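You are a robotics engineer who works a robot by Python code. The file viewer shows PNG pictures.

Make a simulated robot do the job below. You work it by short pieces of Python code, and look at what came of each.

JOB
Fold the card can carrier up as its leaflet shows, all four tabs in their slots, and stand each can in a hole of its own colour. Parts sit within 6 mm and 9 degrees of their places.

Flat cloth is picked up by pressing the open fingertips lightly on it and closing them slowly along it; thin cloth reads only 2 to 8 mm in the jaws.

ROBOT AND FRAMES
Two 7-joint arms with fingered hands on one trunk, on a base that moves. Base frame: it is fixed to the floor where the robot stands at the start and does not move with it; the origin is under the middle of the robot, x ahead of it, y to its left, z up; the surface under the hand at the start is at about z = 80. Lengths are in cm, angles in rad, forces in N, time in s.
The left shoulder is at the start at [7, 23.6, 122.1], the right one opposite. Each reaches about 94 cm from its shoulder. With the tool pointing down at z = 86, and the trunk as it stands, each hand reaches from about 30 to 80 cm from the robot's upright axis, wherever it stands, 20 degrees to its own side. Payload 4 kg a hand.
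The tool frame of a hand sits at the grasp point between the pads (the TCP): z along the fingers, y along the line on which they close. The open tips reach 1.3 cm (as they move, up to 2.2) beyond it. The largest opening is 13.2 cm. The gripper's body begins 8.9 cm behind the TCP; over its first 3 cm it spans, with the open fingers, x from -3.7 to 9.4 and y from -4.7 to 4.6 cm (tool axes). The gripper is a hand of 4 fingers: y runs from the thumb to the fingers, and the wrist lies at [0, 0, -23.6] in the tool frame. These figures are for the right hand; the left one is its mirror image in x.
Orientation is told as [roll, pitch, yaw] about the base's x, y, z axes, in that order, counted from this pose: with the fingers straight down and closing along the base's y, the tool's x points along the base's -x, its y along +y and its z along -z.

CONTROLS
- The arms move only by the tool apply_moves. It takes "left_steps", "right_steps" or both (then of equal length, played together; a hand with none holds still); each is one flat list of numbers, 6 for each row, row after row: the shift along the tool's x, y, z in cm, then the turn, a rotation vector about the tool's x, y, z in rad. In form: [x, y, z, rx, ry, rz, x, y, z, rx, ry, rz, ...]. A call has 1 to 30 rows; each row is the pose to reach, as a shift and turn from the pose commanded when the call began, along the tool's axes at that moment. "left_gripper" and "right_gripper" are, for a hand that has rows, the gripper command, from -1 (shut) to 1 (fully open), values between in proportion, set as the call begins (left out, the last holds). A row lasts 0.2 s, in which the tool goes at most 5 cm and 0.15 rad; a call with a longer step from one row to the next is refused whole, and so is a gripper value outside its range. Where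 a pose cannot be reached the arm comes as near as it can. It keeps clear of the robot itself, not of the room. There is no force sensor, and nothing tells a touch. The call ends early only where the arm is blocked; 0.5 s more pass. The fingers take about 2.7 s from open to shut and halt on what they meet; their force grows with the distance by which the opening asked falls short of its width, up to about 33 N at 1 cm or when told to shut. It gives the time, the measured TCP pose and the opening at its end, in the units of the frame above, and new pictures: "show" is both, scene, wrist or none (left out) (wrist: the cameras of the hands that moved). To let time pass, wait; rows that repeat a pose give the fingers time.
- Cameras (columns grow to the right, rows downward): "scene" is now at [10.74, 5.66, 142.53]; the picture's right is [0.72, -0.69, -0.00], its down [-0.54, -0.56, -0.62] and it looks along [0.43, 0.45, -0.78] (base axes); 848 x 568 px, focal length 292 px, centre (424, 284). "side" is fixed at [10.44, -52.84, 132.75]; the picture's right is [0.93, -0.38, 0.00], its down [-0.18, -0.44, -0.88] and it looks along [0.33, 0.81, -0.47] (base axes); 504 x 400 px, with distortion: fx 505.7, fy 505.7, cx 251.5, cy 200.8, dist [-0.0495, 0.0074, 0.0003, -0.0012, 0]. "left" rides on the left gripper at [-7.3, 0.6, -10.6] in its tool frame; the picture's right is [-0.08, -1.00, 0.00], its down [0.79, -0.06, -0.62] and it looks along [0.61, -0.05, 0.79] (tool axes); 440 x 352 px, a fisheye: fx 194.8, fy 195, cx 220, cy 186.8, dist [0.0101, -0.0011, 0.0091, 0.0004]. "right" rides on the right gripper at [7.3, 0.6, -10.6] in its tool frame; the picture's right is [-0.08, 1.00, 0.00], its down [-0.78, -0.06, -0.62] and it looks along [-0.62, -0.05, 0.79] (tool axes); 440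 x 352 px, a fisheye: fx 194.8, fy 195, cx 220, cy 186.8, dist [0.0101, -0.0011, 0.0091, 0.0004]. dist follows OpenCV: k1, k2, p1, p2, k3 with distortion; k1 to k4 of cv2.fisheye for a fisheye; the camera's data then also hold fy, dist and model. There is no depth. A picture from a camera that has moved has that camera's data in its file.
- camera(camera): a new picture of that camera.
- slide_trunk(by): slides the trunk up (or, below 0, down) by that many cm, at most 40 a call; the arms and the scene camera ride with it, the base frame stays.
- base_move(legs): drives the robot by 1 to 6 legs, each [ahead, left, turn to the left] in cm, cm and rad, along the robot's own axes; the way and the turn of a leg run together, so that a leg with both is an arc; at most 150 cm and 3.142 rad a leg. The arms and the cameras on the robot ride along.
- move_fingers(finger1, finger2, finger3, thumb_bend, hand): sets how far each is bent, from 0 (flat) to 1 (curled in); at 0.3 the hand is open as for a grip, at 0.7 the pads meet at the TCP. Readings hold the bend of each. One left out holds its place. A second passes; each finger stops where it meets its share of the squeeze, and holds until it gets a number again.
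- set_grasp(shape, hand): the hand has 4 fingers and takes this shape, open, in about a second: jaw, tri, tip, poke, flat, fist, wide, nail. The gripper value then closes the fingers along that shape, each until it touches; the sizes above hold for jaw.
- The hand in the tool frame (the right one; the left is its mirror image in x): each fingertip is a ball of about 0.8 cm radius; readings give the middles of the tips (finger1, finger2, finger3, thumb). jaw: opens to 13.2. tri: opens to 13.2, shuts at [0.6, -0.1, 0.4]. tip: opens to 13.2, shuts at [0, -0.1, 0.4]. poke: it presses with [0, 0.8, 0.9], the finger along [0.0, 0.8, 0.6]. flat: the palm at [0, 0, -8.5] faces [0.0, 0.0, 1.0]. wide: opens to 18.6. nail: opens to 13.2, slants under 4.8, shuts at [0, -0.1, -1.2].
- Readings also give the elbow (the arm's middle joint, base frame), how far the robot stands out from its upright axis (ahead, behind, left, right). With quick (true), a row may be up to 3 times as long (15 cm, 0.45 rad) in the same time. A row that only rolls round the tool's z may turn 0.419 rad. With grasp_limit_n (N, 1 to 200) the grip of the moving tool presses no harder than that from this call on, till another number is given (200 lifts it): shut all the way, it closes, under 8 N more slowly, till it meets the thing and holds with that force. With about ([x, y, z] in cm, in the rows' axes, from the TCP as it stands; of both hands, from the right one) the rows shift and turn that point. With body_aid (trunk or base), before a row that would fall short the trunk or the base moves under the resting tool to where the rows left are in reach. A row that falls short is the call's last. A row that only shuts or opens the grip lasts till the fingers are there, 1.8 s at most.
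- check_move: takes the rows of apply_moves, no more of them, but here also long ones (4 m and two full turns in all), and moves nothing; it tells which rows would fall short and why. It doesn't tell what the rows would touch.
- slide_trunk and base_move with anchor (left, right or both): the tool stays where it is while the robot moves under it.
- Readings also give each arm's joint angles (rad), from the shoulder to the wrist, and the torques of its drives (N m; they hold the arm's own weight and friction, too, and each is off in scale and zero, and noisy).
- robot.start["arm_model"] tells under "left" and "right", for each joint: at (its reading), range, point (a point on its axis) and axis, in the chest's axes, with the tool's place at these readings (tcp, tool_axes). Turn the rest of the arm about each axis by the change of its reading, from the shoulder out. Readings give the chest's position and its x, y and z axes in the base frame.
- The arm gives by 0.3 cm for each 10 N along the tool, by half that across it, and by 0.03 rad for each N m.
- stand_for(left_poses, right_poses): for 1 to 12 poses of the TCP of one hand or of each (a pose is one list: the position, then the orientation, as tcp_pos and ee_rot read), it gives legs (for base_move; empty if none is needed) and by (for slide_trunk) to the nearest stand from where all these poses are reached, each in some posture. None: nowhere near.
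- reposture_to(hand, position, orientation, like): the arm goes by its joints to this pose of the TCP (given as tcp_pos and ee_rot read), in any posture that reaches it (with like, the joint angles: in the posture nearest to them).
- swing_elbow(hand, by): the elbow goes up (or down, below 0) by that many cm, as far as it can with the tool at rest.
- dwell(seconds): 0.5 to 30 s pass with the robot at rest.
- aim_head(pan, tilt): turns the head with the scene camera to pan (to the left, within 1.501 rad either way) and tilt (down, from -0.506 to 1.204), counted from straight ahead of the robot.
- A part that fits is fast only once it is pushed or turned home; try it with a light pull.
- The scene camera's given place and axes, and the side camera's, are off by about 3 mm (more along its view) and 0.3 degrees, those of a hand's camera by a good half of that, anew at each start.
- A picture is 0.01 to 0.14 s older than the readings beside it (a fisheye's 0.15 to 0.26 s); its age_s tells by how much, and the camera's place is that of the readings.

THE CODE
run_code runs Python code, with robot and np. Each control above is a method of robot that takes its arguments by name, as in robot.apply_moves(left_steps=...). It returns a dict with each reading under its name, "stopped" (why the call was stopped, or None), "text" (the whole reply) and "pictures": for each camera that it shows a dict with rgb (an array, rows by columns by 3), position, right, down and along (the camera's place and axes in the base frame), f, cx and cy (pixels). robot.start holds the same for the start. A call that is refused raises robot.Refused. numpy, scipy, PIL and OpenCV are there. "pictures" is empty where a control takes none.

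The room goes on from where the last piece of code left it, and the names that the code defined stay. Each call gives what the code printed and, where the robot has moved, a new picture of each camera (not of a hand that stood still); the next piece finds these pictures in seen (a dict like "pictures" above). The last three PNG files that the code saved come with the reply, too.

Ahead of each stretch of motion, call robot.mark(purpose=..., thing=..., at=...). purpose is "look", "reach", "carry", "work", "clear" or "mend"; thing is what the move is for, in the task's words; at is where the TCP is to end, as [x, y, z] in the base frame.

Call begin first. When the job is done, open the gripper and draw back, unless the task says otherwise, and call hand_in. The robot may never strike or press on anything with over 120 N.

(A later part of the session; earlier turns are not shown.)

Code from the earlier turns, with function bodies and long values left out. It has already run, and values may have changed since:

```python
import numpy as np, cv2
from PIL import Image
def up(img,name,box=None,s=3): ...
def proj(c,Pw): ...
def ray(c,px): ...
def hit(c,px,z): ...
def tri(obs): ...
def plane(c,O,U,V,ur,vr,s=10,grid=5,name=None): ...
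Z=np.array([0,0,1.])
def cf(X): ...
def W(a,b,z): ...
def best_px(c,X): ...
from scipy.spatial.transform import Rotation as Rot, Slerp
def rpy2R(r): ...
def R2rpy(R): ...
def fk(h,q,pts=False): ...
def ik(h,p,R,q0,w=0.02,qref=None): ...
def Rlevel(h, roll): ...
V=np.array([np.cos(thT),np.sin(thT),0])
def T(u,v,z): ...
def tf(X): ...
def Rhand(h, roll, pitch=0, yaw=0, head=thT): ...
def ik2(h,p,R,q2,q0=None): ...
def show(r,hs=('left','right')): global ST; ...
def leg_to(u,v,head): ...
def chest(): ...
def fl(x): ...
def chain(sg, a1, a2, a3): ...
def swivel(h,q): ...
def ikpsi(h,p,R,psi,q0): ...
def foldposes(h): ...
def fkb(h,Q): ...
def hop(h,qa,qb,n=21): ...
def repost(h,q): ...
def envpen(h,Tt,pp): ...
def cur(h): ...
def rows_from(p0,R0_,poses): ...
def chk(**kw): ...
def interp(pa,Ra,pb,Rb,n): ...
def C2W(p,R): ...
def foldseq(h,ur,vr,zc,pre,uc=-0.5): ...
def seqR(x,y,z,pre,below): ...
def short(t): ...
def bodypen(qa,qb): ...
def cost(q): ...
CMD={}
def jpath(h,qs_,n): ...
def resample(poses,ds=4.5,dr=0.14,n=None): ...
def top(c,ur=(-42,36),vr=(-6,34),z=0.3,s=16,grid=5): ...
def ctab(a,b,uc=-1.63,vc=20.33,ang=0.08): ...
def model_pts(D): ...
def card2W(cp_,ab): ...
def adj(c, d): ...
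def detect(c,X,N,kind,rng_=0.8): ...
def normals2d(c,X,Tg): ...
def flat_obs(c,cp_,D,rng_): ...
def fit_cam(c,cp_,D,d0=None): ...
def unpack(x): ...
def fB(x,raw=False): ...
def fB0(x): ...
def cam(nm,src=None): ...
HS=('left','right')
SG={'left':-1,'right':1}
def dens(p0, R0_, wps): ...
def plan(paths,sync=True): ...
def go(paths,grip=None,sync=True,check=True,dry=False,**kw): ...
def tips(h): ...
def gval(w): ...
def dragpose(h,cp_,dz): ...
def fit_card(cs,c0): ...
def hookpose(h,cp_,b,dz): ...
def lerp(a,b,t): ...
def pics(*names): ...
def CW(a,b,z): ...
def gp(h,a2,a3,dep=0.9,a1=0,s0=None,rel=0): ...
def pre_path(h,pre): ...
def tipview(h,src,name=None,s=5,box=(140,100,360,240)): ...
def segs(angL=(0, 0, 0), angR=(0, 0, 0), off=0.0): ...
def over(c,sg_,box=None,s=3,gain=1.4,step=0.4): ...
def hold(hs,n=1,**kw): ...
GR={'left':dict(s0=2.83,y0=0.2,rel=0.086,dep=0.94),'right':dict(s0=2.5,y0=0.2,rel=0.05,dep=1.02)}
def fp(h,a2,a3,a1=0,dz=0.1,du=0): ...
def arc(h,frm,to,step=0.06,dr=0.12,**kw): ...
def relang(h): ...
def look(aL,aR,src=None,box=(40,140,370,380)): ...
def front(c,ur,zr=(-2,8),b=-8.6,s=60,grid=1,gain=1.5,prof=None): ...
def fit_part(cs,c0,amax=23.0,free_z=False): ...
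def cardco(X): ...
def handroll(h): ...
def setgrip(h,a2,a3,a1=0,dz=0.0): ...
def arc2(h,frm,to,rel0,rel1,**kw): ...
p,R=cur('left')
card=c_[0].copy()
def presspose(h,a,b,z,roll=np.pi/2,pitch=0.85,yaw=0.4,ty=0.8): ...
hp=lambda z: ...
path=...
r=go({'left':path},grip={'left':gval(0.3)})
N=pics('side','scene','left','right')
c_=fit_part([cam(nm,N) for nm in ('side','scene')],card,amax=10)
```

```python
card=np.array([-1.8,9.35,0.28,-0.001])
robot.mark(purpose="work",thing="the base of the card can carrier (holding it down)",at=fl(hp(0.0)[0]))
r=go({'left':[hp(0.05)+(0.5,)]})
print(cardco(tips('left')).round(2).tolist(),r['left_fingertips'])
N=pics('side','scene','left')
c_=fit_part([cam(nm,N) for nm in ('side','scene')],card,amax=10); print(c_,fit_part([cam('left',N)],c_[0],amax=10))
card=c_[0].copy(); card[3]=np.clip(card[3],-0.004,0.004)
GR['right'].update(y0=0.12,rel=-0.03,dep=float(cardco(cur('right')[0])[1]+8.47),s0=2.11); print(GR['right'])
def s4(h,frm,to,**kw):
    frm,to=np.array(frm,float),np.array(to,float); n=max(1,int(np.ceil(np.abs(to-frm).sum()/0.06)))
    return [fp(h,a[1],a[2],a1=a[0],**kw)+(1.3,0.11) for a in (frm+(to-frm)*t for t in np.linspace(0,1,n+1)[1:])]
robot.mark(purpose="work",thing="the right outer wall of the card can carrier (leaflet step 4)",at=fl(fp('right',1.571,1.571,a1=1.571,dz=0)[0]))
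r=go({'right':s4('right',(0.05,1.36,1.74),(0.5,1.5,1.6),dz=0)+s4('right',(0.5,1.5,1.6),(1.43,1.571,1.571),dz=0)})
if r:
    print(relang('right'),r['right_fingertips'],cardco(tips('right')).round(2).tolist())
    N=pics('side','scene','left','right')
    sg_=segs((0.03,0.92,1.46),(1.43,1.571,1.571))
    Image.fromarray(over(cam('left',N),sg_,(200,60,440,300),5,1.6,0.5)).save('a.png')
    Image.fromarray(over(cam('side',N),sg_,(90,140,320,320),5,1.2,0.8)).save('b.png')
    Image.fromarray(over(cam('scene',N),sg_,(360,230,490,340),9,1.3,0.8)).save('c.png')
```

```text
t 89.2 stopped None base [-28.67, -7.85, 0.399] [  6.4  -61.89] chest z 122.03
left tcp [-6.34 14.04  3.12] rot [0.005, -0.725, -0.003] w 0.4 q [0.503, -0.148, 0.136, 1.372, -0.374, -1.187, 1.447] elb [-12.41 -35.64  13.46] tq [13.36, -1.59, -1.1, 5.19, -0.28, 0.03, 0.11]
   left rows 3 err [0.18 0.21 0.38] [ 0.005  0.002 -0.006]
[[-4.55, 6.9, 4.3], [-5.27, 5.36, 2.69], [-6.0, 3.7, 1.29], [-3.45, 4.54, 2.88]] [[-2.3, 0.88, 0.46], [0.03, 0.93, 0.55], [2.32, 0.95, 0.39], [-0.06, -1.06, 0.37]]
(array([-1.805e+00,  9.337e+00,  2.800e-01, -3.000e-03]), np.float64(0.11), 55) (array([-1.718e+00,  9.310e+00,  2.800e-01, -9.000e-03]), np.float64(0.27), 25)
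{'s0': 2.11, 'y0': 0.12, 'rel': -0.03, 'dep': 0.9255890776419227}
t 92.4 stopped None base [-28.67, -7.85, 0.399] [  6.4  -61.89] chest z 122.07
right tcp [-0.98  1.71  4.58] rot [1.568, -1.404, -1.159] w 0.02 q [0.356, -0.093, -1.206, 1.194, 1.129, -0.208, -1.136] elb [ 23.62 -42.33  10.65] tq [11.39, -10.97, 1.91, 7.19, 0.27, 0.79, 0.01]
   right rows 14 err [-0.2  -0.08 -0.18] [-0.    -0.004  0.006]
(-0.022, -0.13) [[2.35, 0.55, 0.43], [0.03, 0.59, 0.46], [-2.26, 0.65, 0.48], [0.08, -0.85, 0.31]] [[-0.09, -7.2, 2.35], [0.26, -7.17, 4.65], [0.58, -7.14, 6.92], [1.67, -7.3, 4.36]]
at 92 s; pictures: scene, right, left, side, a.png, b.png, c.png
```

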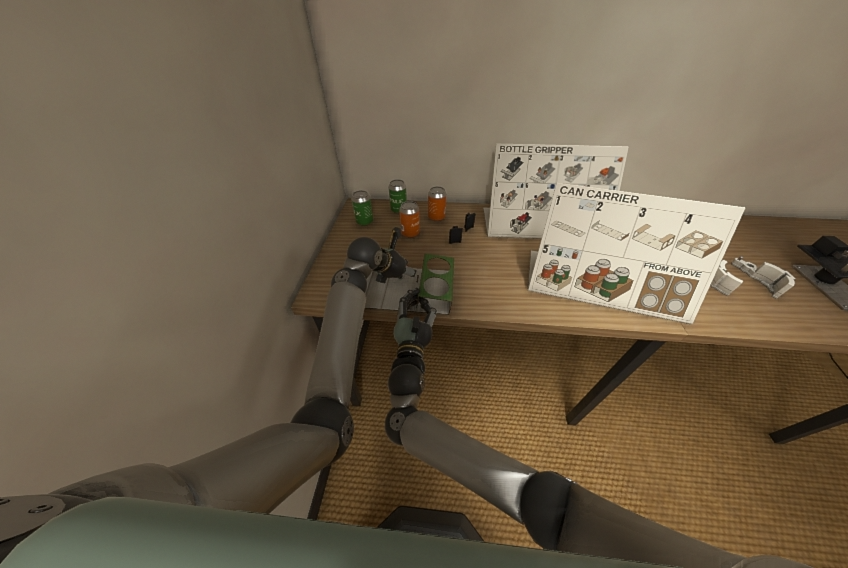

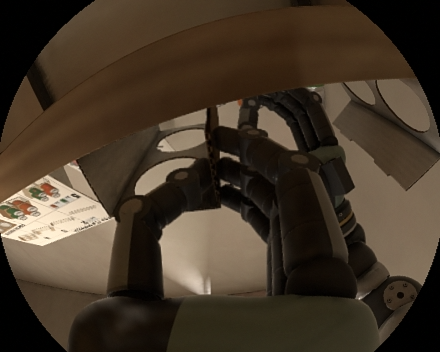

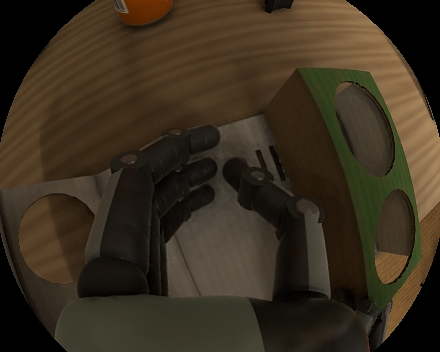

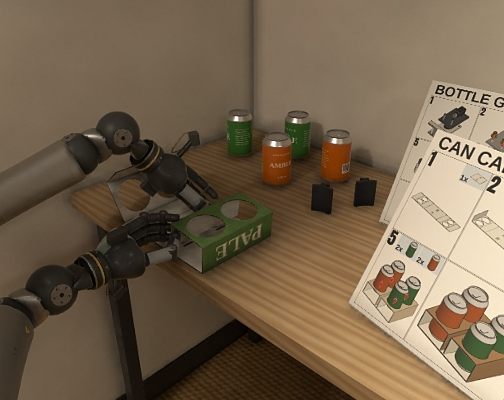

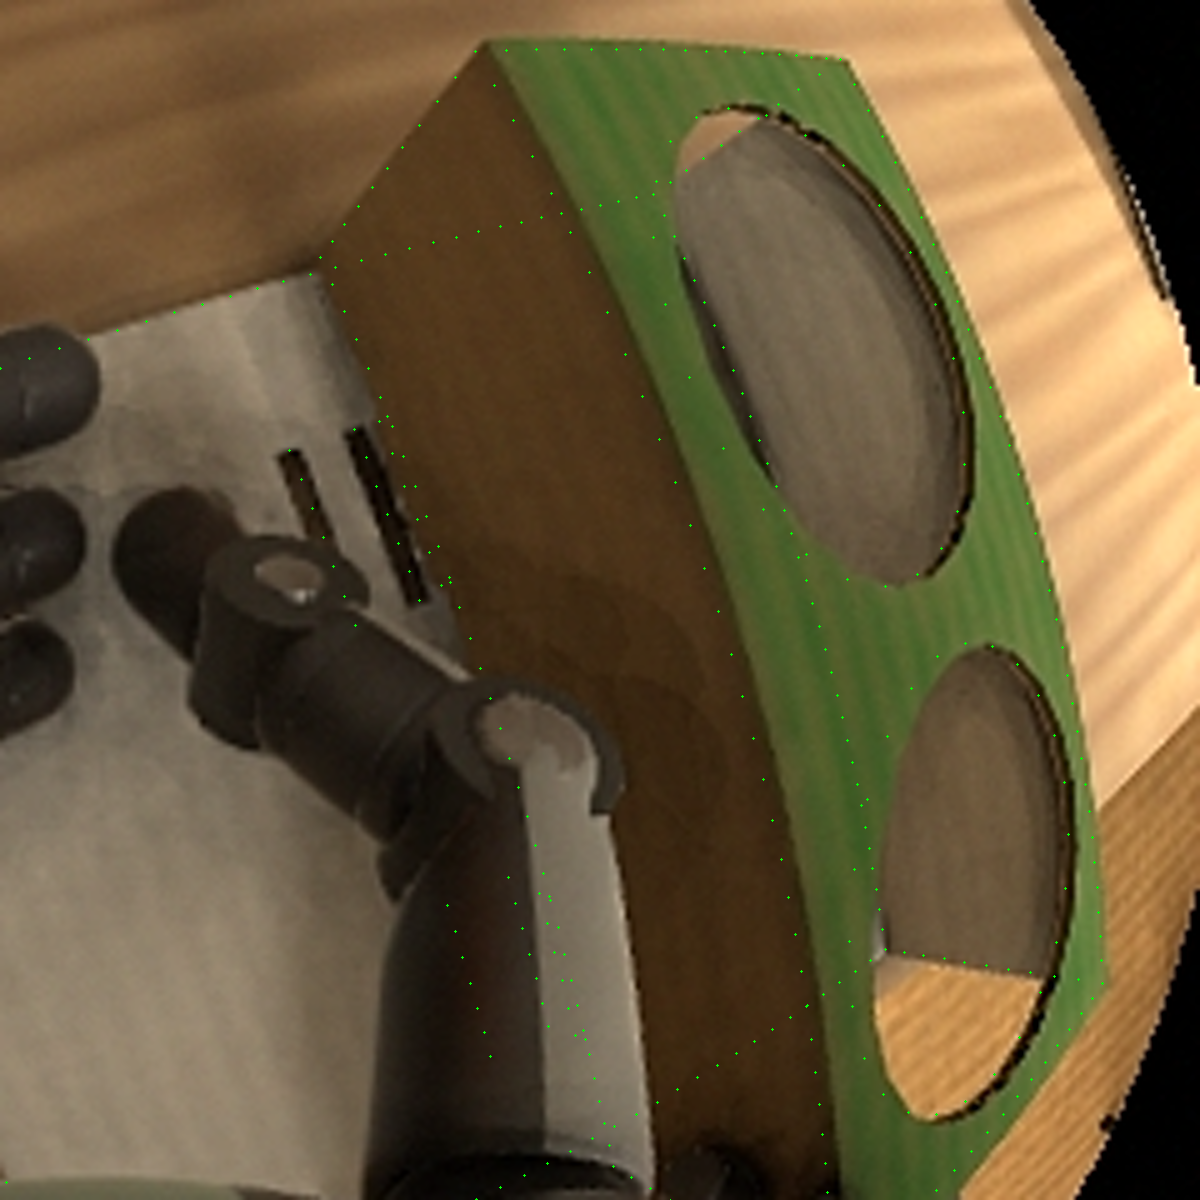

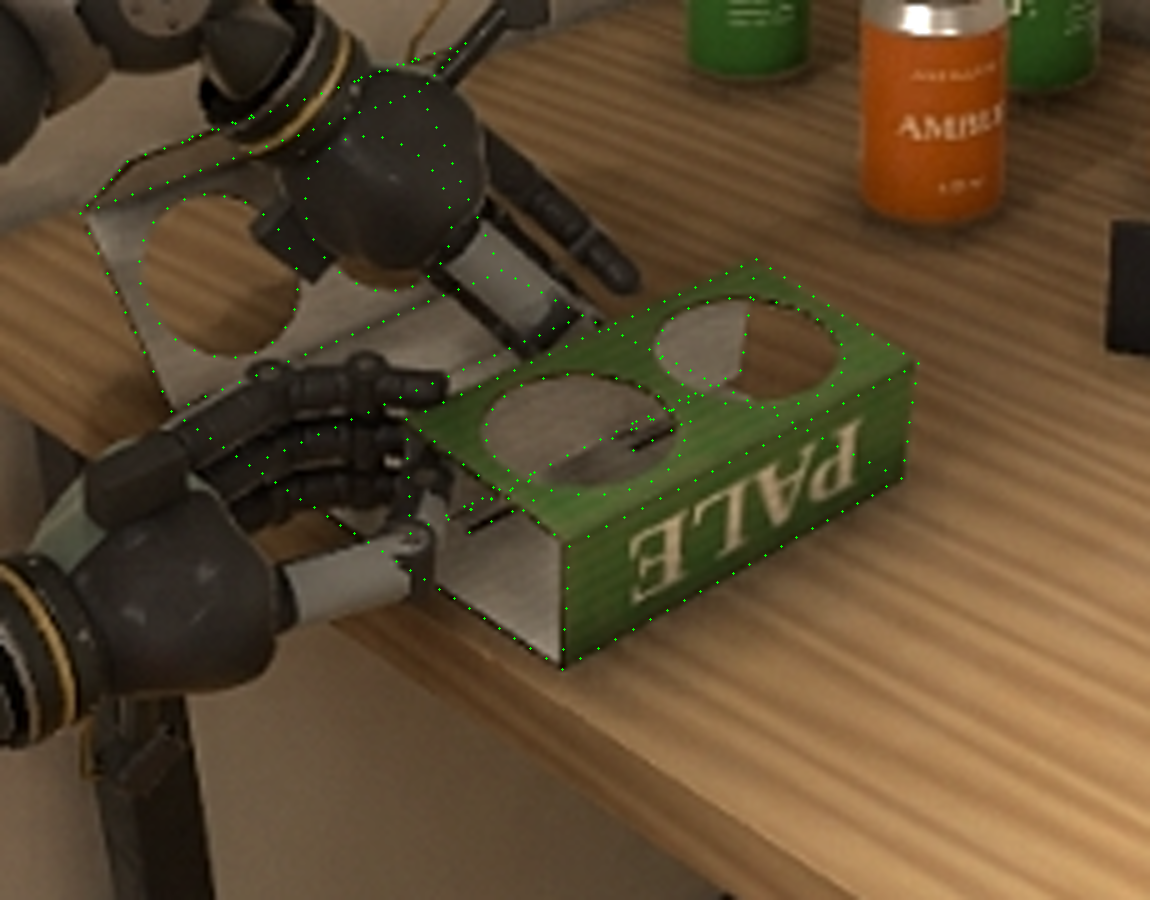

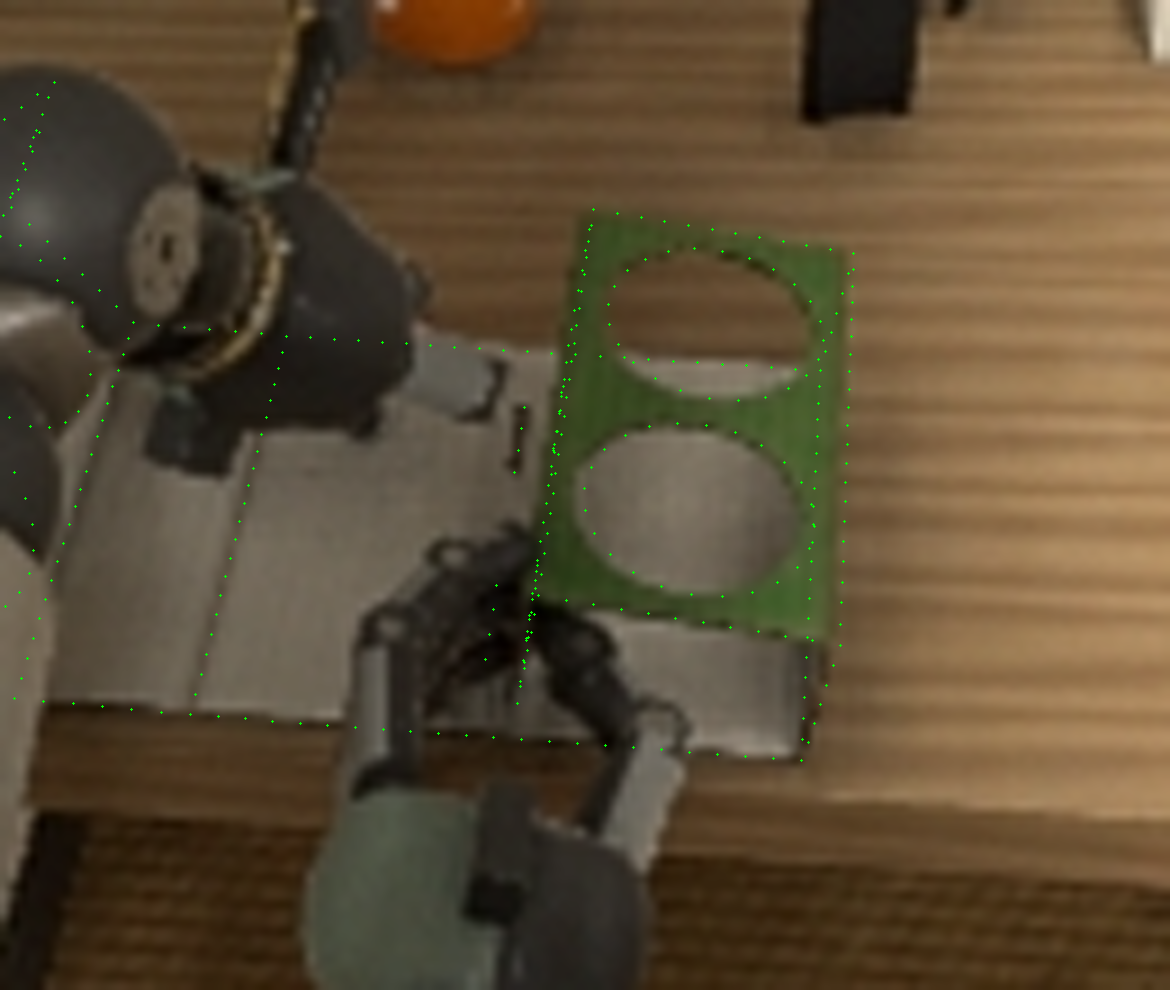

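```python
def basev(c,ar=(-2,4),br=(-9,9),z=0.3,s=50,gain=2.0,grid=1):
    c2=dict(c); c2['rgb']=np.clip(np.asarray(c['rgb']).astype(float)*gain,0,255)
    return plane(c2,CW(0,0,z),CW(1,0,0)-CW(0,0,0),CW(0,1,0)-CW(0,0,0),ar,br,s,grid)
Image.fromarray(np.hstack([basev(cam('left',N),(-2,4),(-1,9),s=90,gain=2.5),basev(cam('side',N),(-4,4),(-7,3),s=90,gain=1.7)])).save('a.png')
print(cardco(cam('left',N)['position']),cardco(cam('side',N)['position']),cardco(cam('right',N)['position']))
Image.fromarray(front(cam('right',N),(-3,12),(-2,9),s=80,gain=2.5,prof=[(1,(1.43,1.571,1.571))])).save('b.png')
```

```text
[-5.68479345  3.2559603  15.8       ] [ 65.15402828 -52.91177631  52.67      ] [ -1.19091348 -18.03065387  -2.24      ]
at 92 s; pictures: a.png, b.png
```

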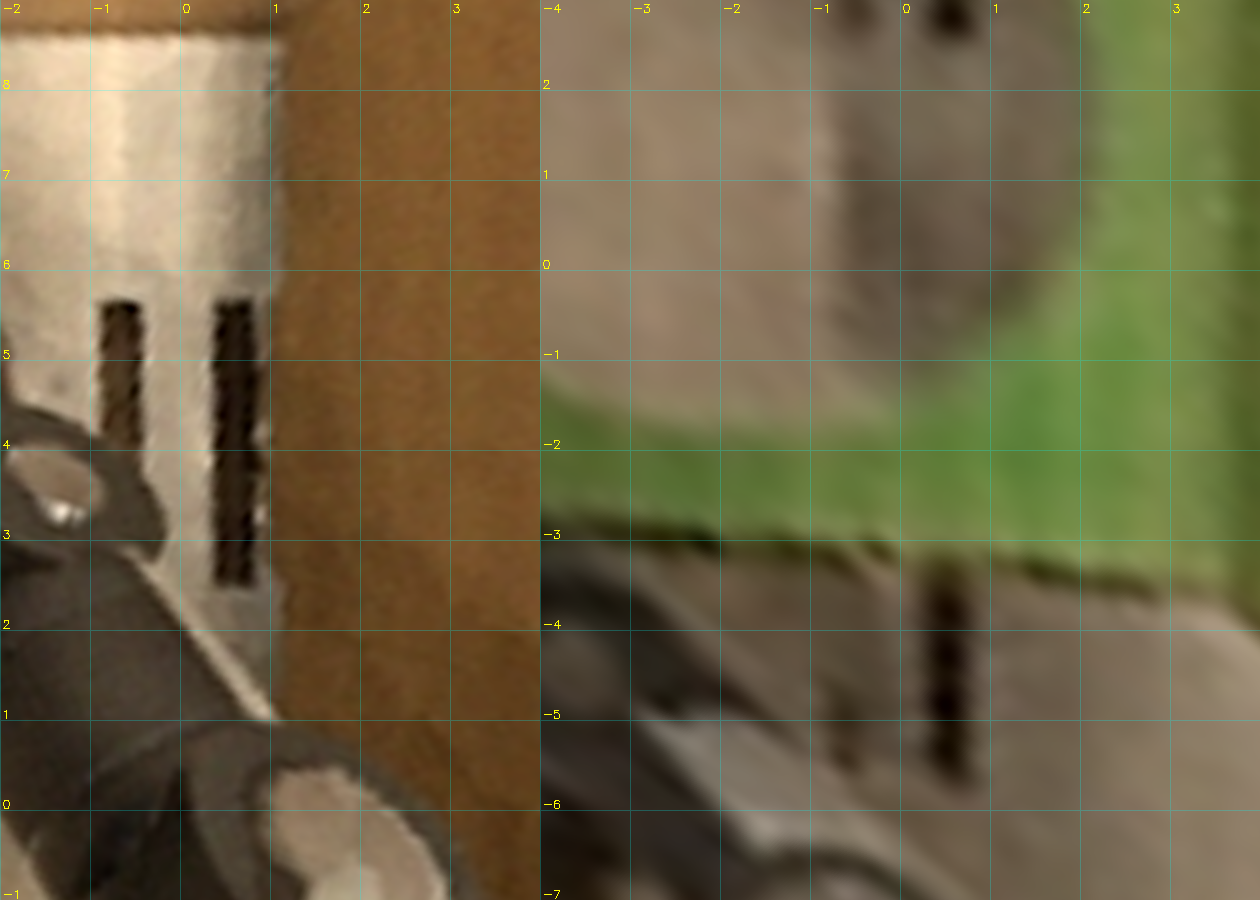

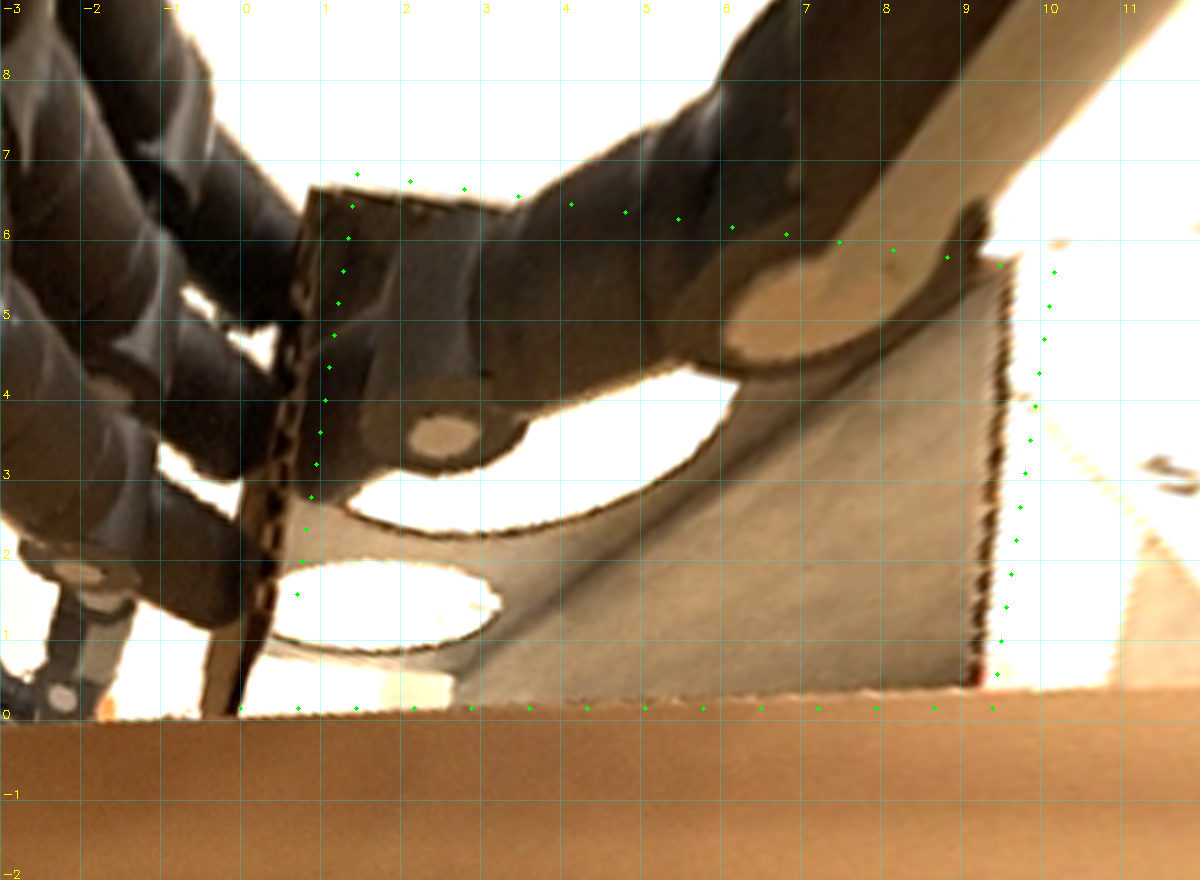

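```python
def about(h,piv,drot,da,dz,db=0,base=None):
    # turn in the fold direction about the point piv=(a,z), then shift
    p,R=base or cur(h); Bv=CW(0,1,0)-CW(0,0,0); Av=CW(1,0,0)-CW(0,0,0)
    Q=Rot.from_rotvec(-SG[h]*Bv*drot).as_matrix(); c=CW(piv[0],0,piv[1])
    return c+Q@(p-c)+da*Av+db*Bv+dz*Z,Q@R
r=go({'right':[about('right',(0.70,1.24),0.12,-0.08,-0.72)+(0.35,0.05)]})
print(relang('right'),cardco(tips('right')).round(2).tolist())
N=pics('side','scene','left','right')
Image.fromarray(np.hstack([basev(cam('left',N),(-2,4),(-1,9),s=90,gain=2.5),basev(cam('side',N),(-4,4),(-7,3),s=90,gain=1.9)])).save('a.png')
```

```text
t 93.4 stopped None base [-28.67, -7.85, 0.399] [  6.4  -61.89] chest z 122.17
right tcp [-1.47  1.82  3.85] rot [1.454, -1.522, -1.042] w 0.02 q [0.38, -0.101, -1.253, 1.143, 1.152, -0.234, -1.206] elb [ 23.48 -41.36  10.74] tq [10.49, -10.68, 1.9, 6.32, 0.4, 0.57, -0.04]
   right rows 3 err [-0.01  0.1   0.  ] [-0.005  0.002  0.003]
(0.007, -0.13) [[-0.31, -7.11, 1.53], [-0.23, -7.07, 3.85], [-0.05, -7.09, 6.21], [1.2, -7.2, 3.73]]
at 93 s; pictures: scene, right, side, a.png
```

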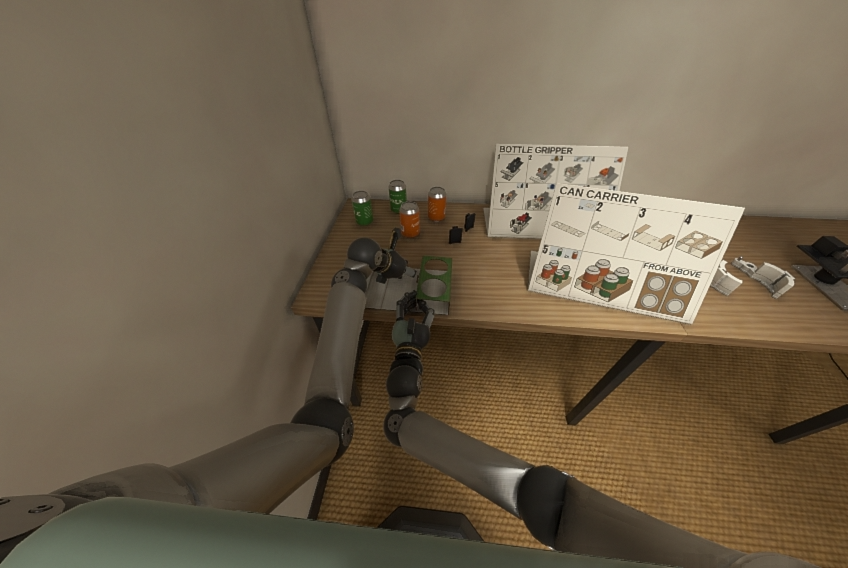

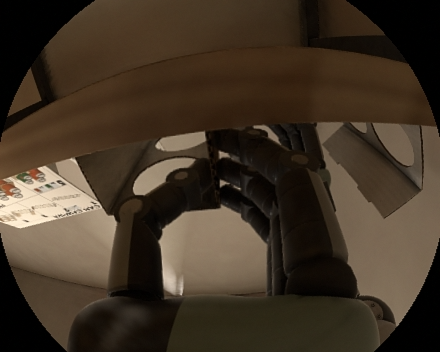

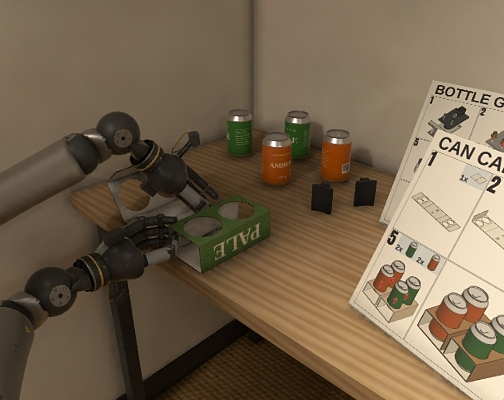

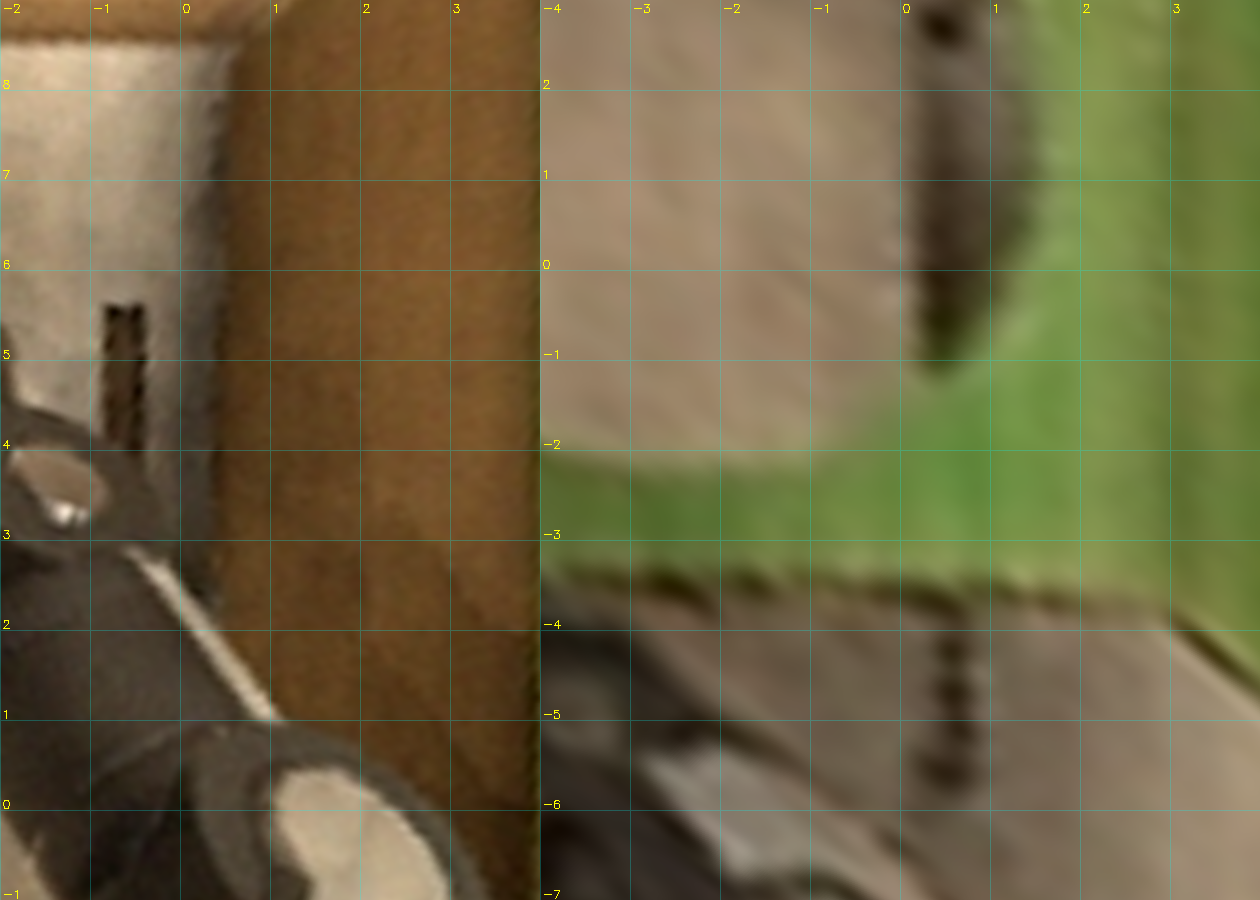

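```python
r=go({'right':[about('right',(0.5,0.36),0,0.15,0)+(0.15,),about('right',(0.5,0.36),0,0.15,-0.15)+(0.15,)]})
print(relang('right'),cardco(tips('right')).round(2).tolist())
N=pics('side','scene','left','right')
Image.fromarray(np.hstack([basev(cam('left',N),(-2,4),(-1,9),s=90,gain=3.0),basev(cam('side',N),(-4,4),(-7,3),s=90,gain=1.9)])).save('a.png')
```

```text
t 94.1 stopped None base [-28.67, -7.85, 0.399] [  6.4  -61.89] chest z 122.17
right tcp [-1.33  1.8   3.68] rot [1.445, -1.522, -1.033] w 0.02 q [0.379, -0.098, -1.251, 1.143, 1.15, -0.23, -1.203] elb [ 23.73 -41.48  10.75] tq [9.9, -10.26, 1.86, 6.09, 0.56, 0.55, 0.03]
   right rows 2 err [-0.01 -0.02 -0.02] [-0. -0.  0.]
(-0.009, -0.13) [[-0.16, -7.13, 1.36], [-0.09, -7.09, 3.68], [0.02, -7.04, 5.96], [1.35, -7.22, 3.56]]
at 94 s; pictures: scene, side, a.png
```

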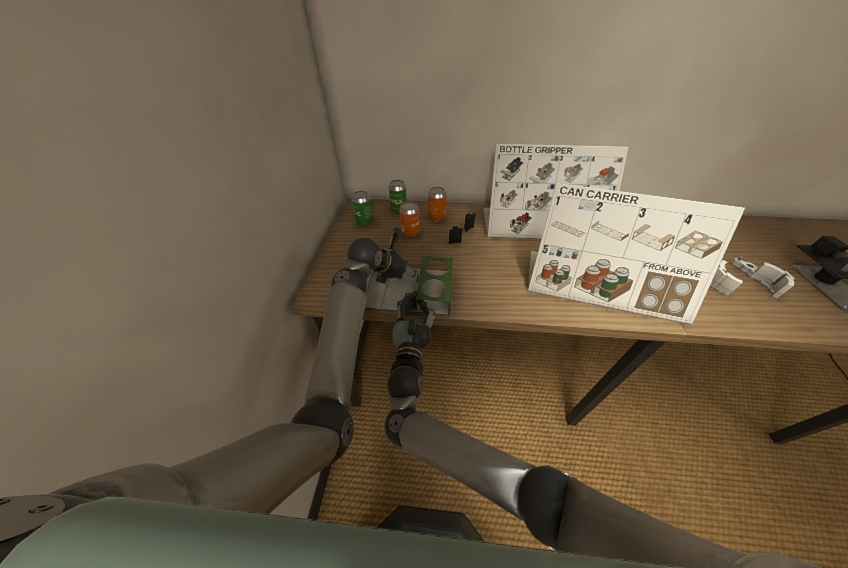

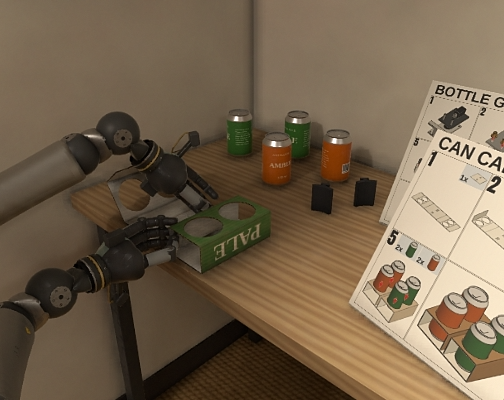

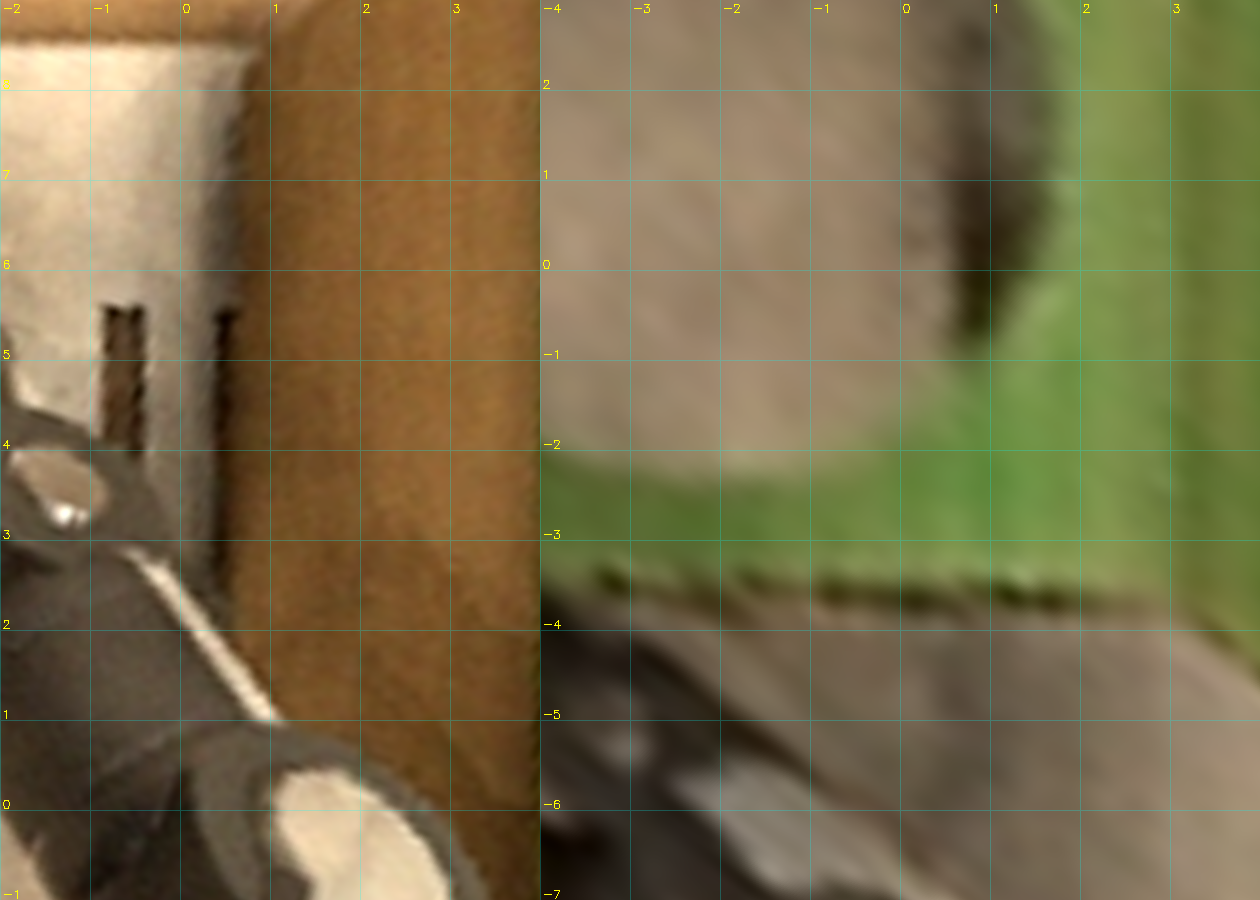

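```python
r=go({'right':[about('right',(0.5,0.36),0,-0.06,-0.4)+(0.15,)]},sync=True)
print(relang('right'),cardco(tips('right')).round(2).tolist())
N=pics('side','scene','left','right')
Image.fromarray(np.hstack([basev(cam('left',N),(-2,4),(-1,9),s=90,gain=3.0),basev(cam('side',N),(-4,4),(-7,3),s=90,gain=1.9)])).save('a.png')
Image.fromarray(over(cam('side',N),segs((0.03,0.92,1.46),(1.571,1.571,1.571)),(150,180,290,290),9,1.3,0.8)).save('b.png')
```

```text
t 95.1 stopped None base [-28.67, -7.85, 0.399] [  6.4  -61.89] chest z 122.16
right tcp [-1.48  1.7   3.55] rot [1.513, -1.521, -1.099] w 0.03 q [0.379, -0.103, -1.25, 1.127, 1.148, -0.222, -1.194] elb [ 23.73 -41.35  10.94] tq [8.8, -8.58, 2.17, 4.79, 0.1, -0.37, 0.08]
   right rows 3 err [-0.09 -0.1   0.27] [0.003 0.001 0.002]
(-0.041, -0.13) [[-0.16, -7.24, 1.27], [-0.24, -7.19, 3.55], [-0.13, -7.15, 5.84], [1.19, -7.31, 3.43]]
at 95 s; pictures: scene, right, side, a.png, b.png
```

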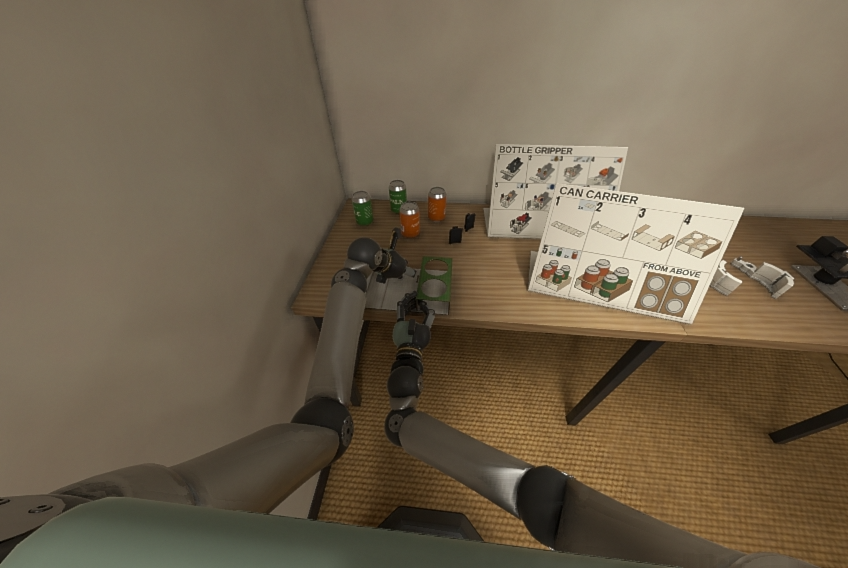

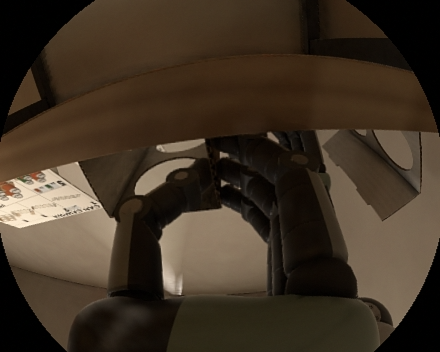

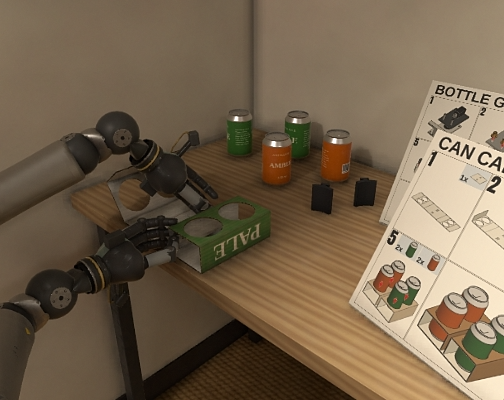

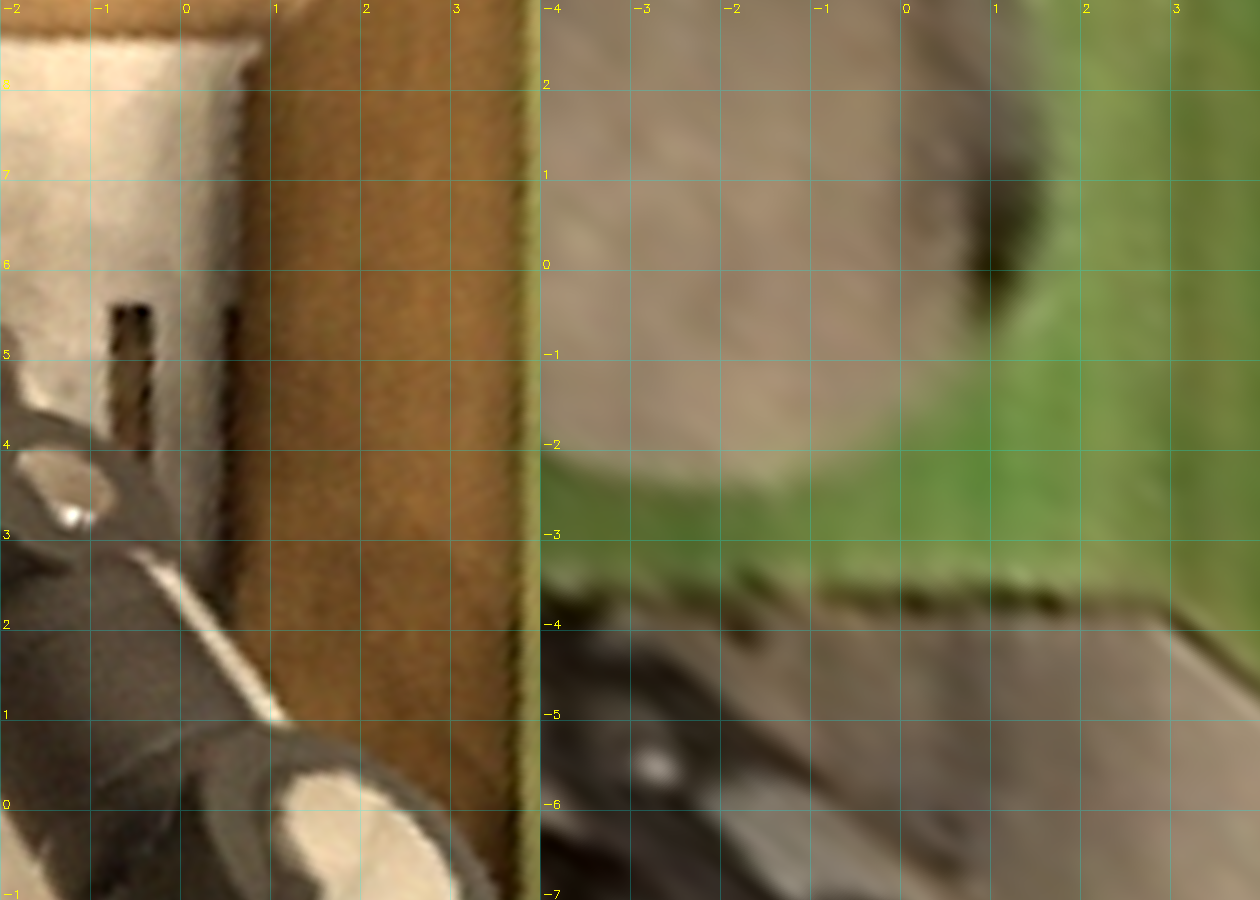

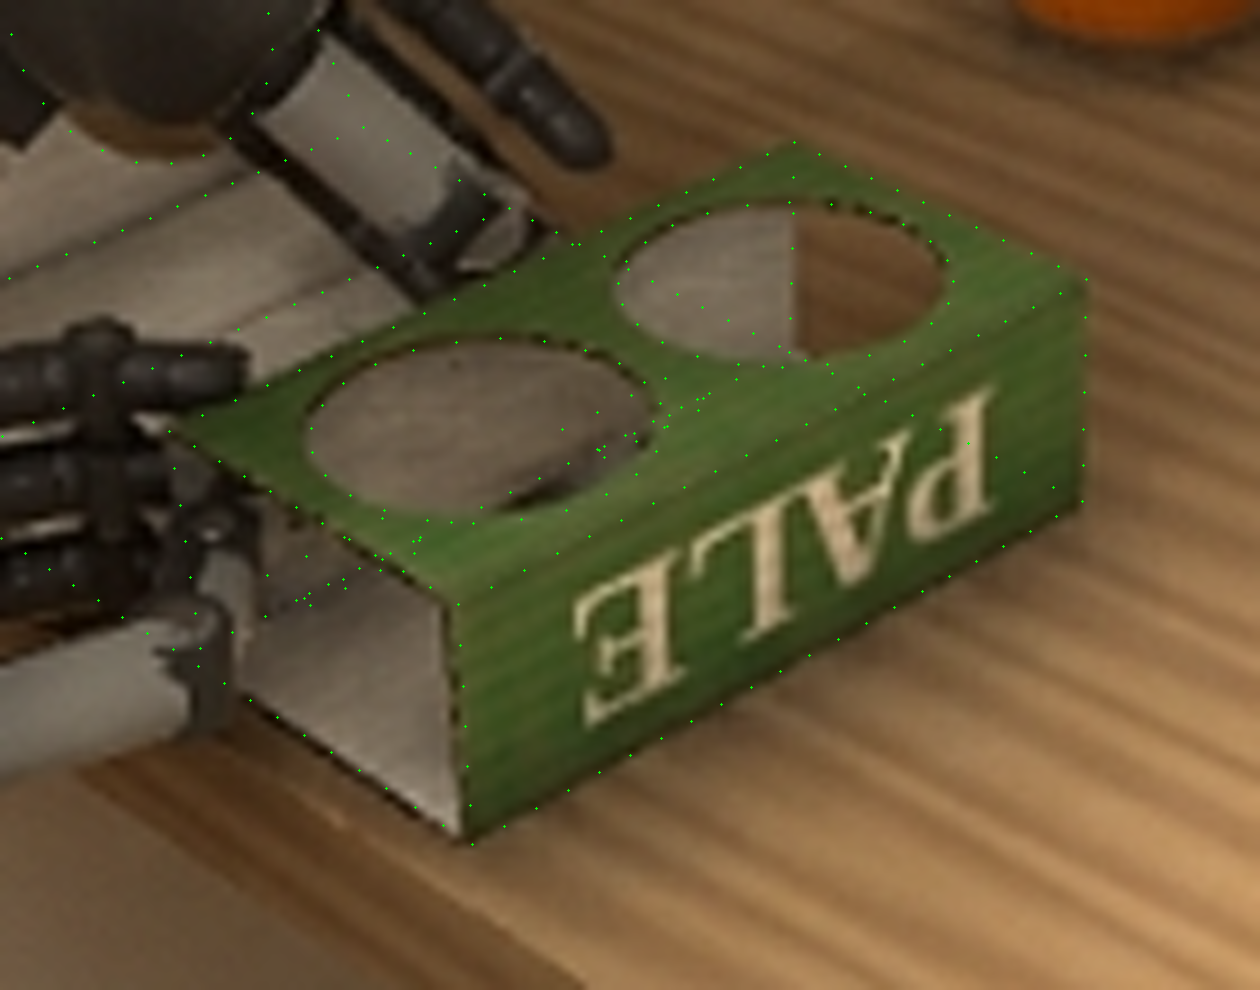

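```python
r=go({'right':[about('right',(0.5,0.36),0,0,-0.35,base=CMD['right'])+(0.18,)]},sync=False)
print(relang('right'),cardco(tips('right')).round(2).tolist())
NA=pics('side','left')
robot.mark(purpose="clear",thing="the right inner wall of the card can carrier",at=fl(cur('right')[0]-4*V))
p,R=CMD['right']
r=go({'right':[(p+0.6*Z,R,0.3)]},sync=False)
r=hold(('right',),1,right_gripper=gval(1.8))
N=pics('side','scene','left','right')
Image.fromarray(np.hstack([basev(cam('left',NA),(-2,2),(-1,9),s=90,gain=3.0),basev(cam('left',N),(-2,2),(-1,9),s=90,gain=3.0),basev(cam('side',N),(-4,4),(-7,3),s=90,gain=1.9)])).save('a.png')
Image.fromarray(over(cam('side',N),segs((0.03,0.92,1.46),(1.571,1.571,1.571)),(150,180,290,290),9,1.3,0.8)).save('b.png')
```

```text
t 95.7 stopped None base [-28.67, -7.85, 0.399] [  6.4  -61.89] chest z 122.16
right tcp [-1.48  1.69  3.52] rot [1.605, -1.519, -1.194] w 0.03 q [0.379, -0.106, -1.25, 1.121, 1.148, -0.215, -1.189] elb [ 23.63 -41.3   10.88] tq [4.96, -7.41, 1.59, 2.94, -0.73, -1.44, 0.12]
   right rows 2 err [-0.09 -0.11  0.59] [ 0.008  0.003 -0.001]
(-0.041, -0.13) [[-0.17, -7.24, 1.24], [-0.24, -7.19, 3.52], [-0.13, -7.17, 5.81], [1.19, -7.33, 3.4]]
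t 96.4 stopped None base [-28.67, -7.85, 0.399] [  6.4  -61.89] chest z 122.21
right tcp [-1.48  1.7   3.57] rot [1.431, -1.523, -1.02] w 0.03 q [0.377, -0.101, -1.25, 1.138, 1.148, -0.227, -1.203] elb [ 23.5  -41.23  10.6 ] tq [10.38, -9.02, 1.96, 5.79, 0.87, 0.37, 0.05]
   right rows 2 err [-0.09 -0.1   0.04] [-0.001 -0.001 -0.001]
t 98.1 stopped None base [-28.67, -7.85, 0.399] [  6.4  -61.89] chest z 122.22
right tcp [-1.49  1.7   3.52] rot [1.427, -1.522, -1.018] w 1.8 q [0.377, -0.103, -1.248, 1.133, 1.148, -0.225, -1.199] elb [ 23.38 -41.39  10.8 ] tq [12.15, -10.41, 2.35, 6.5, 0.65, 0.94, 0.04]
at 98 s; pictures: scene, right, side, a.png, b.png
```

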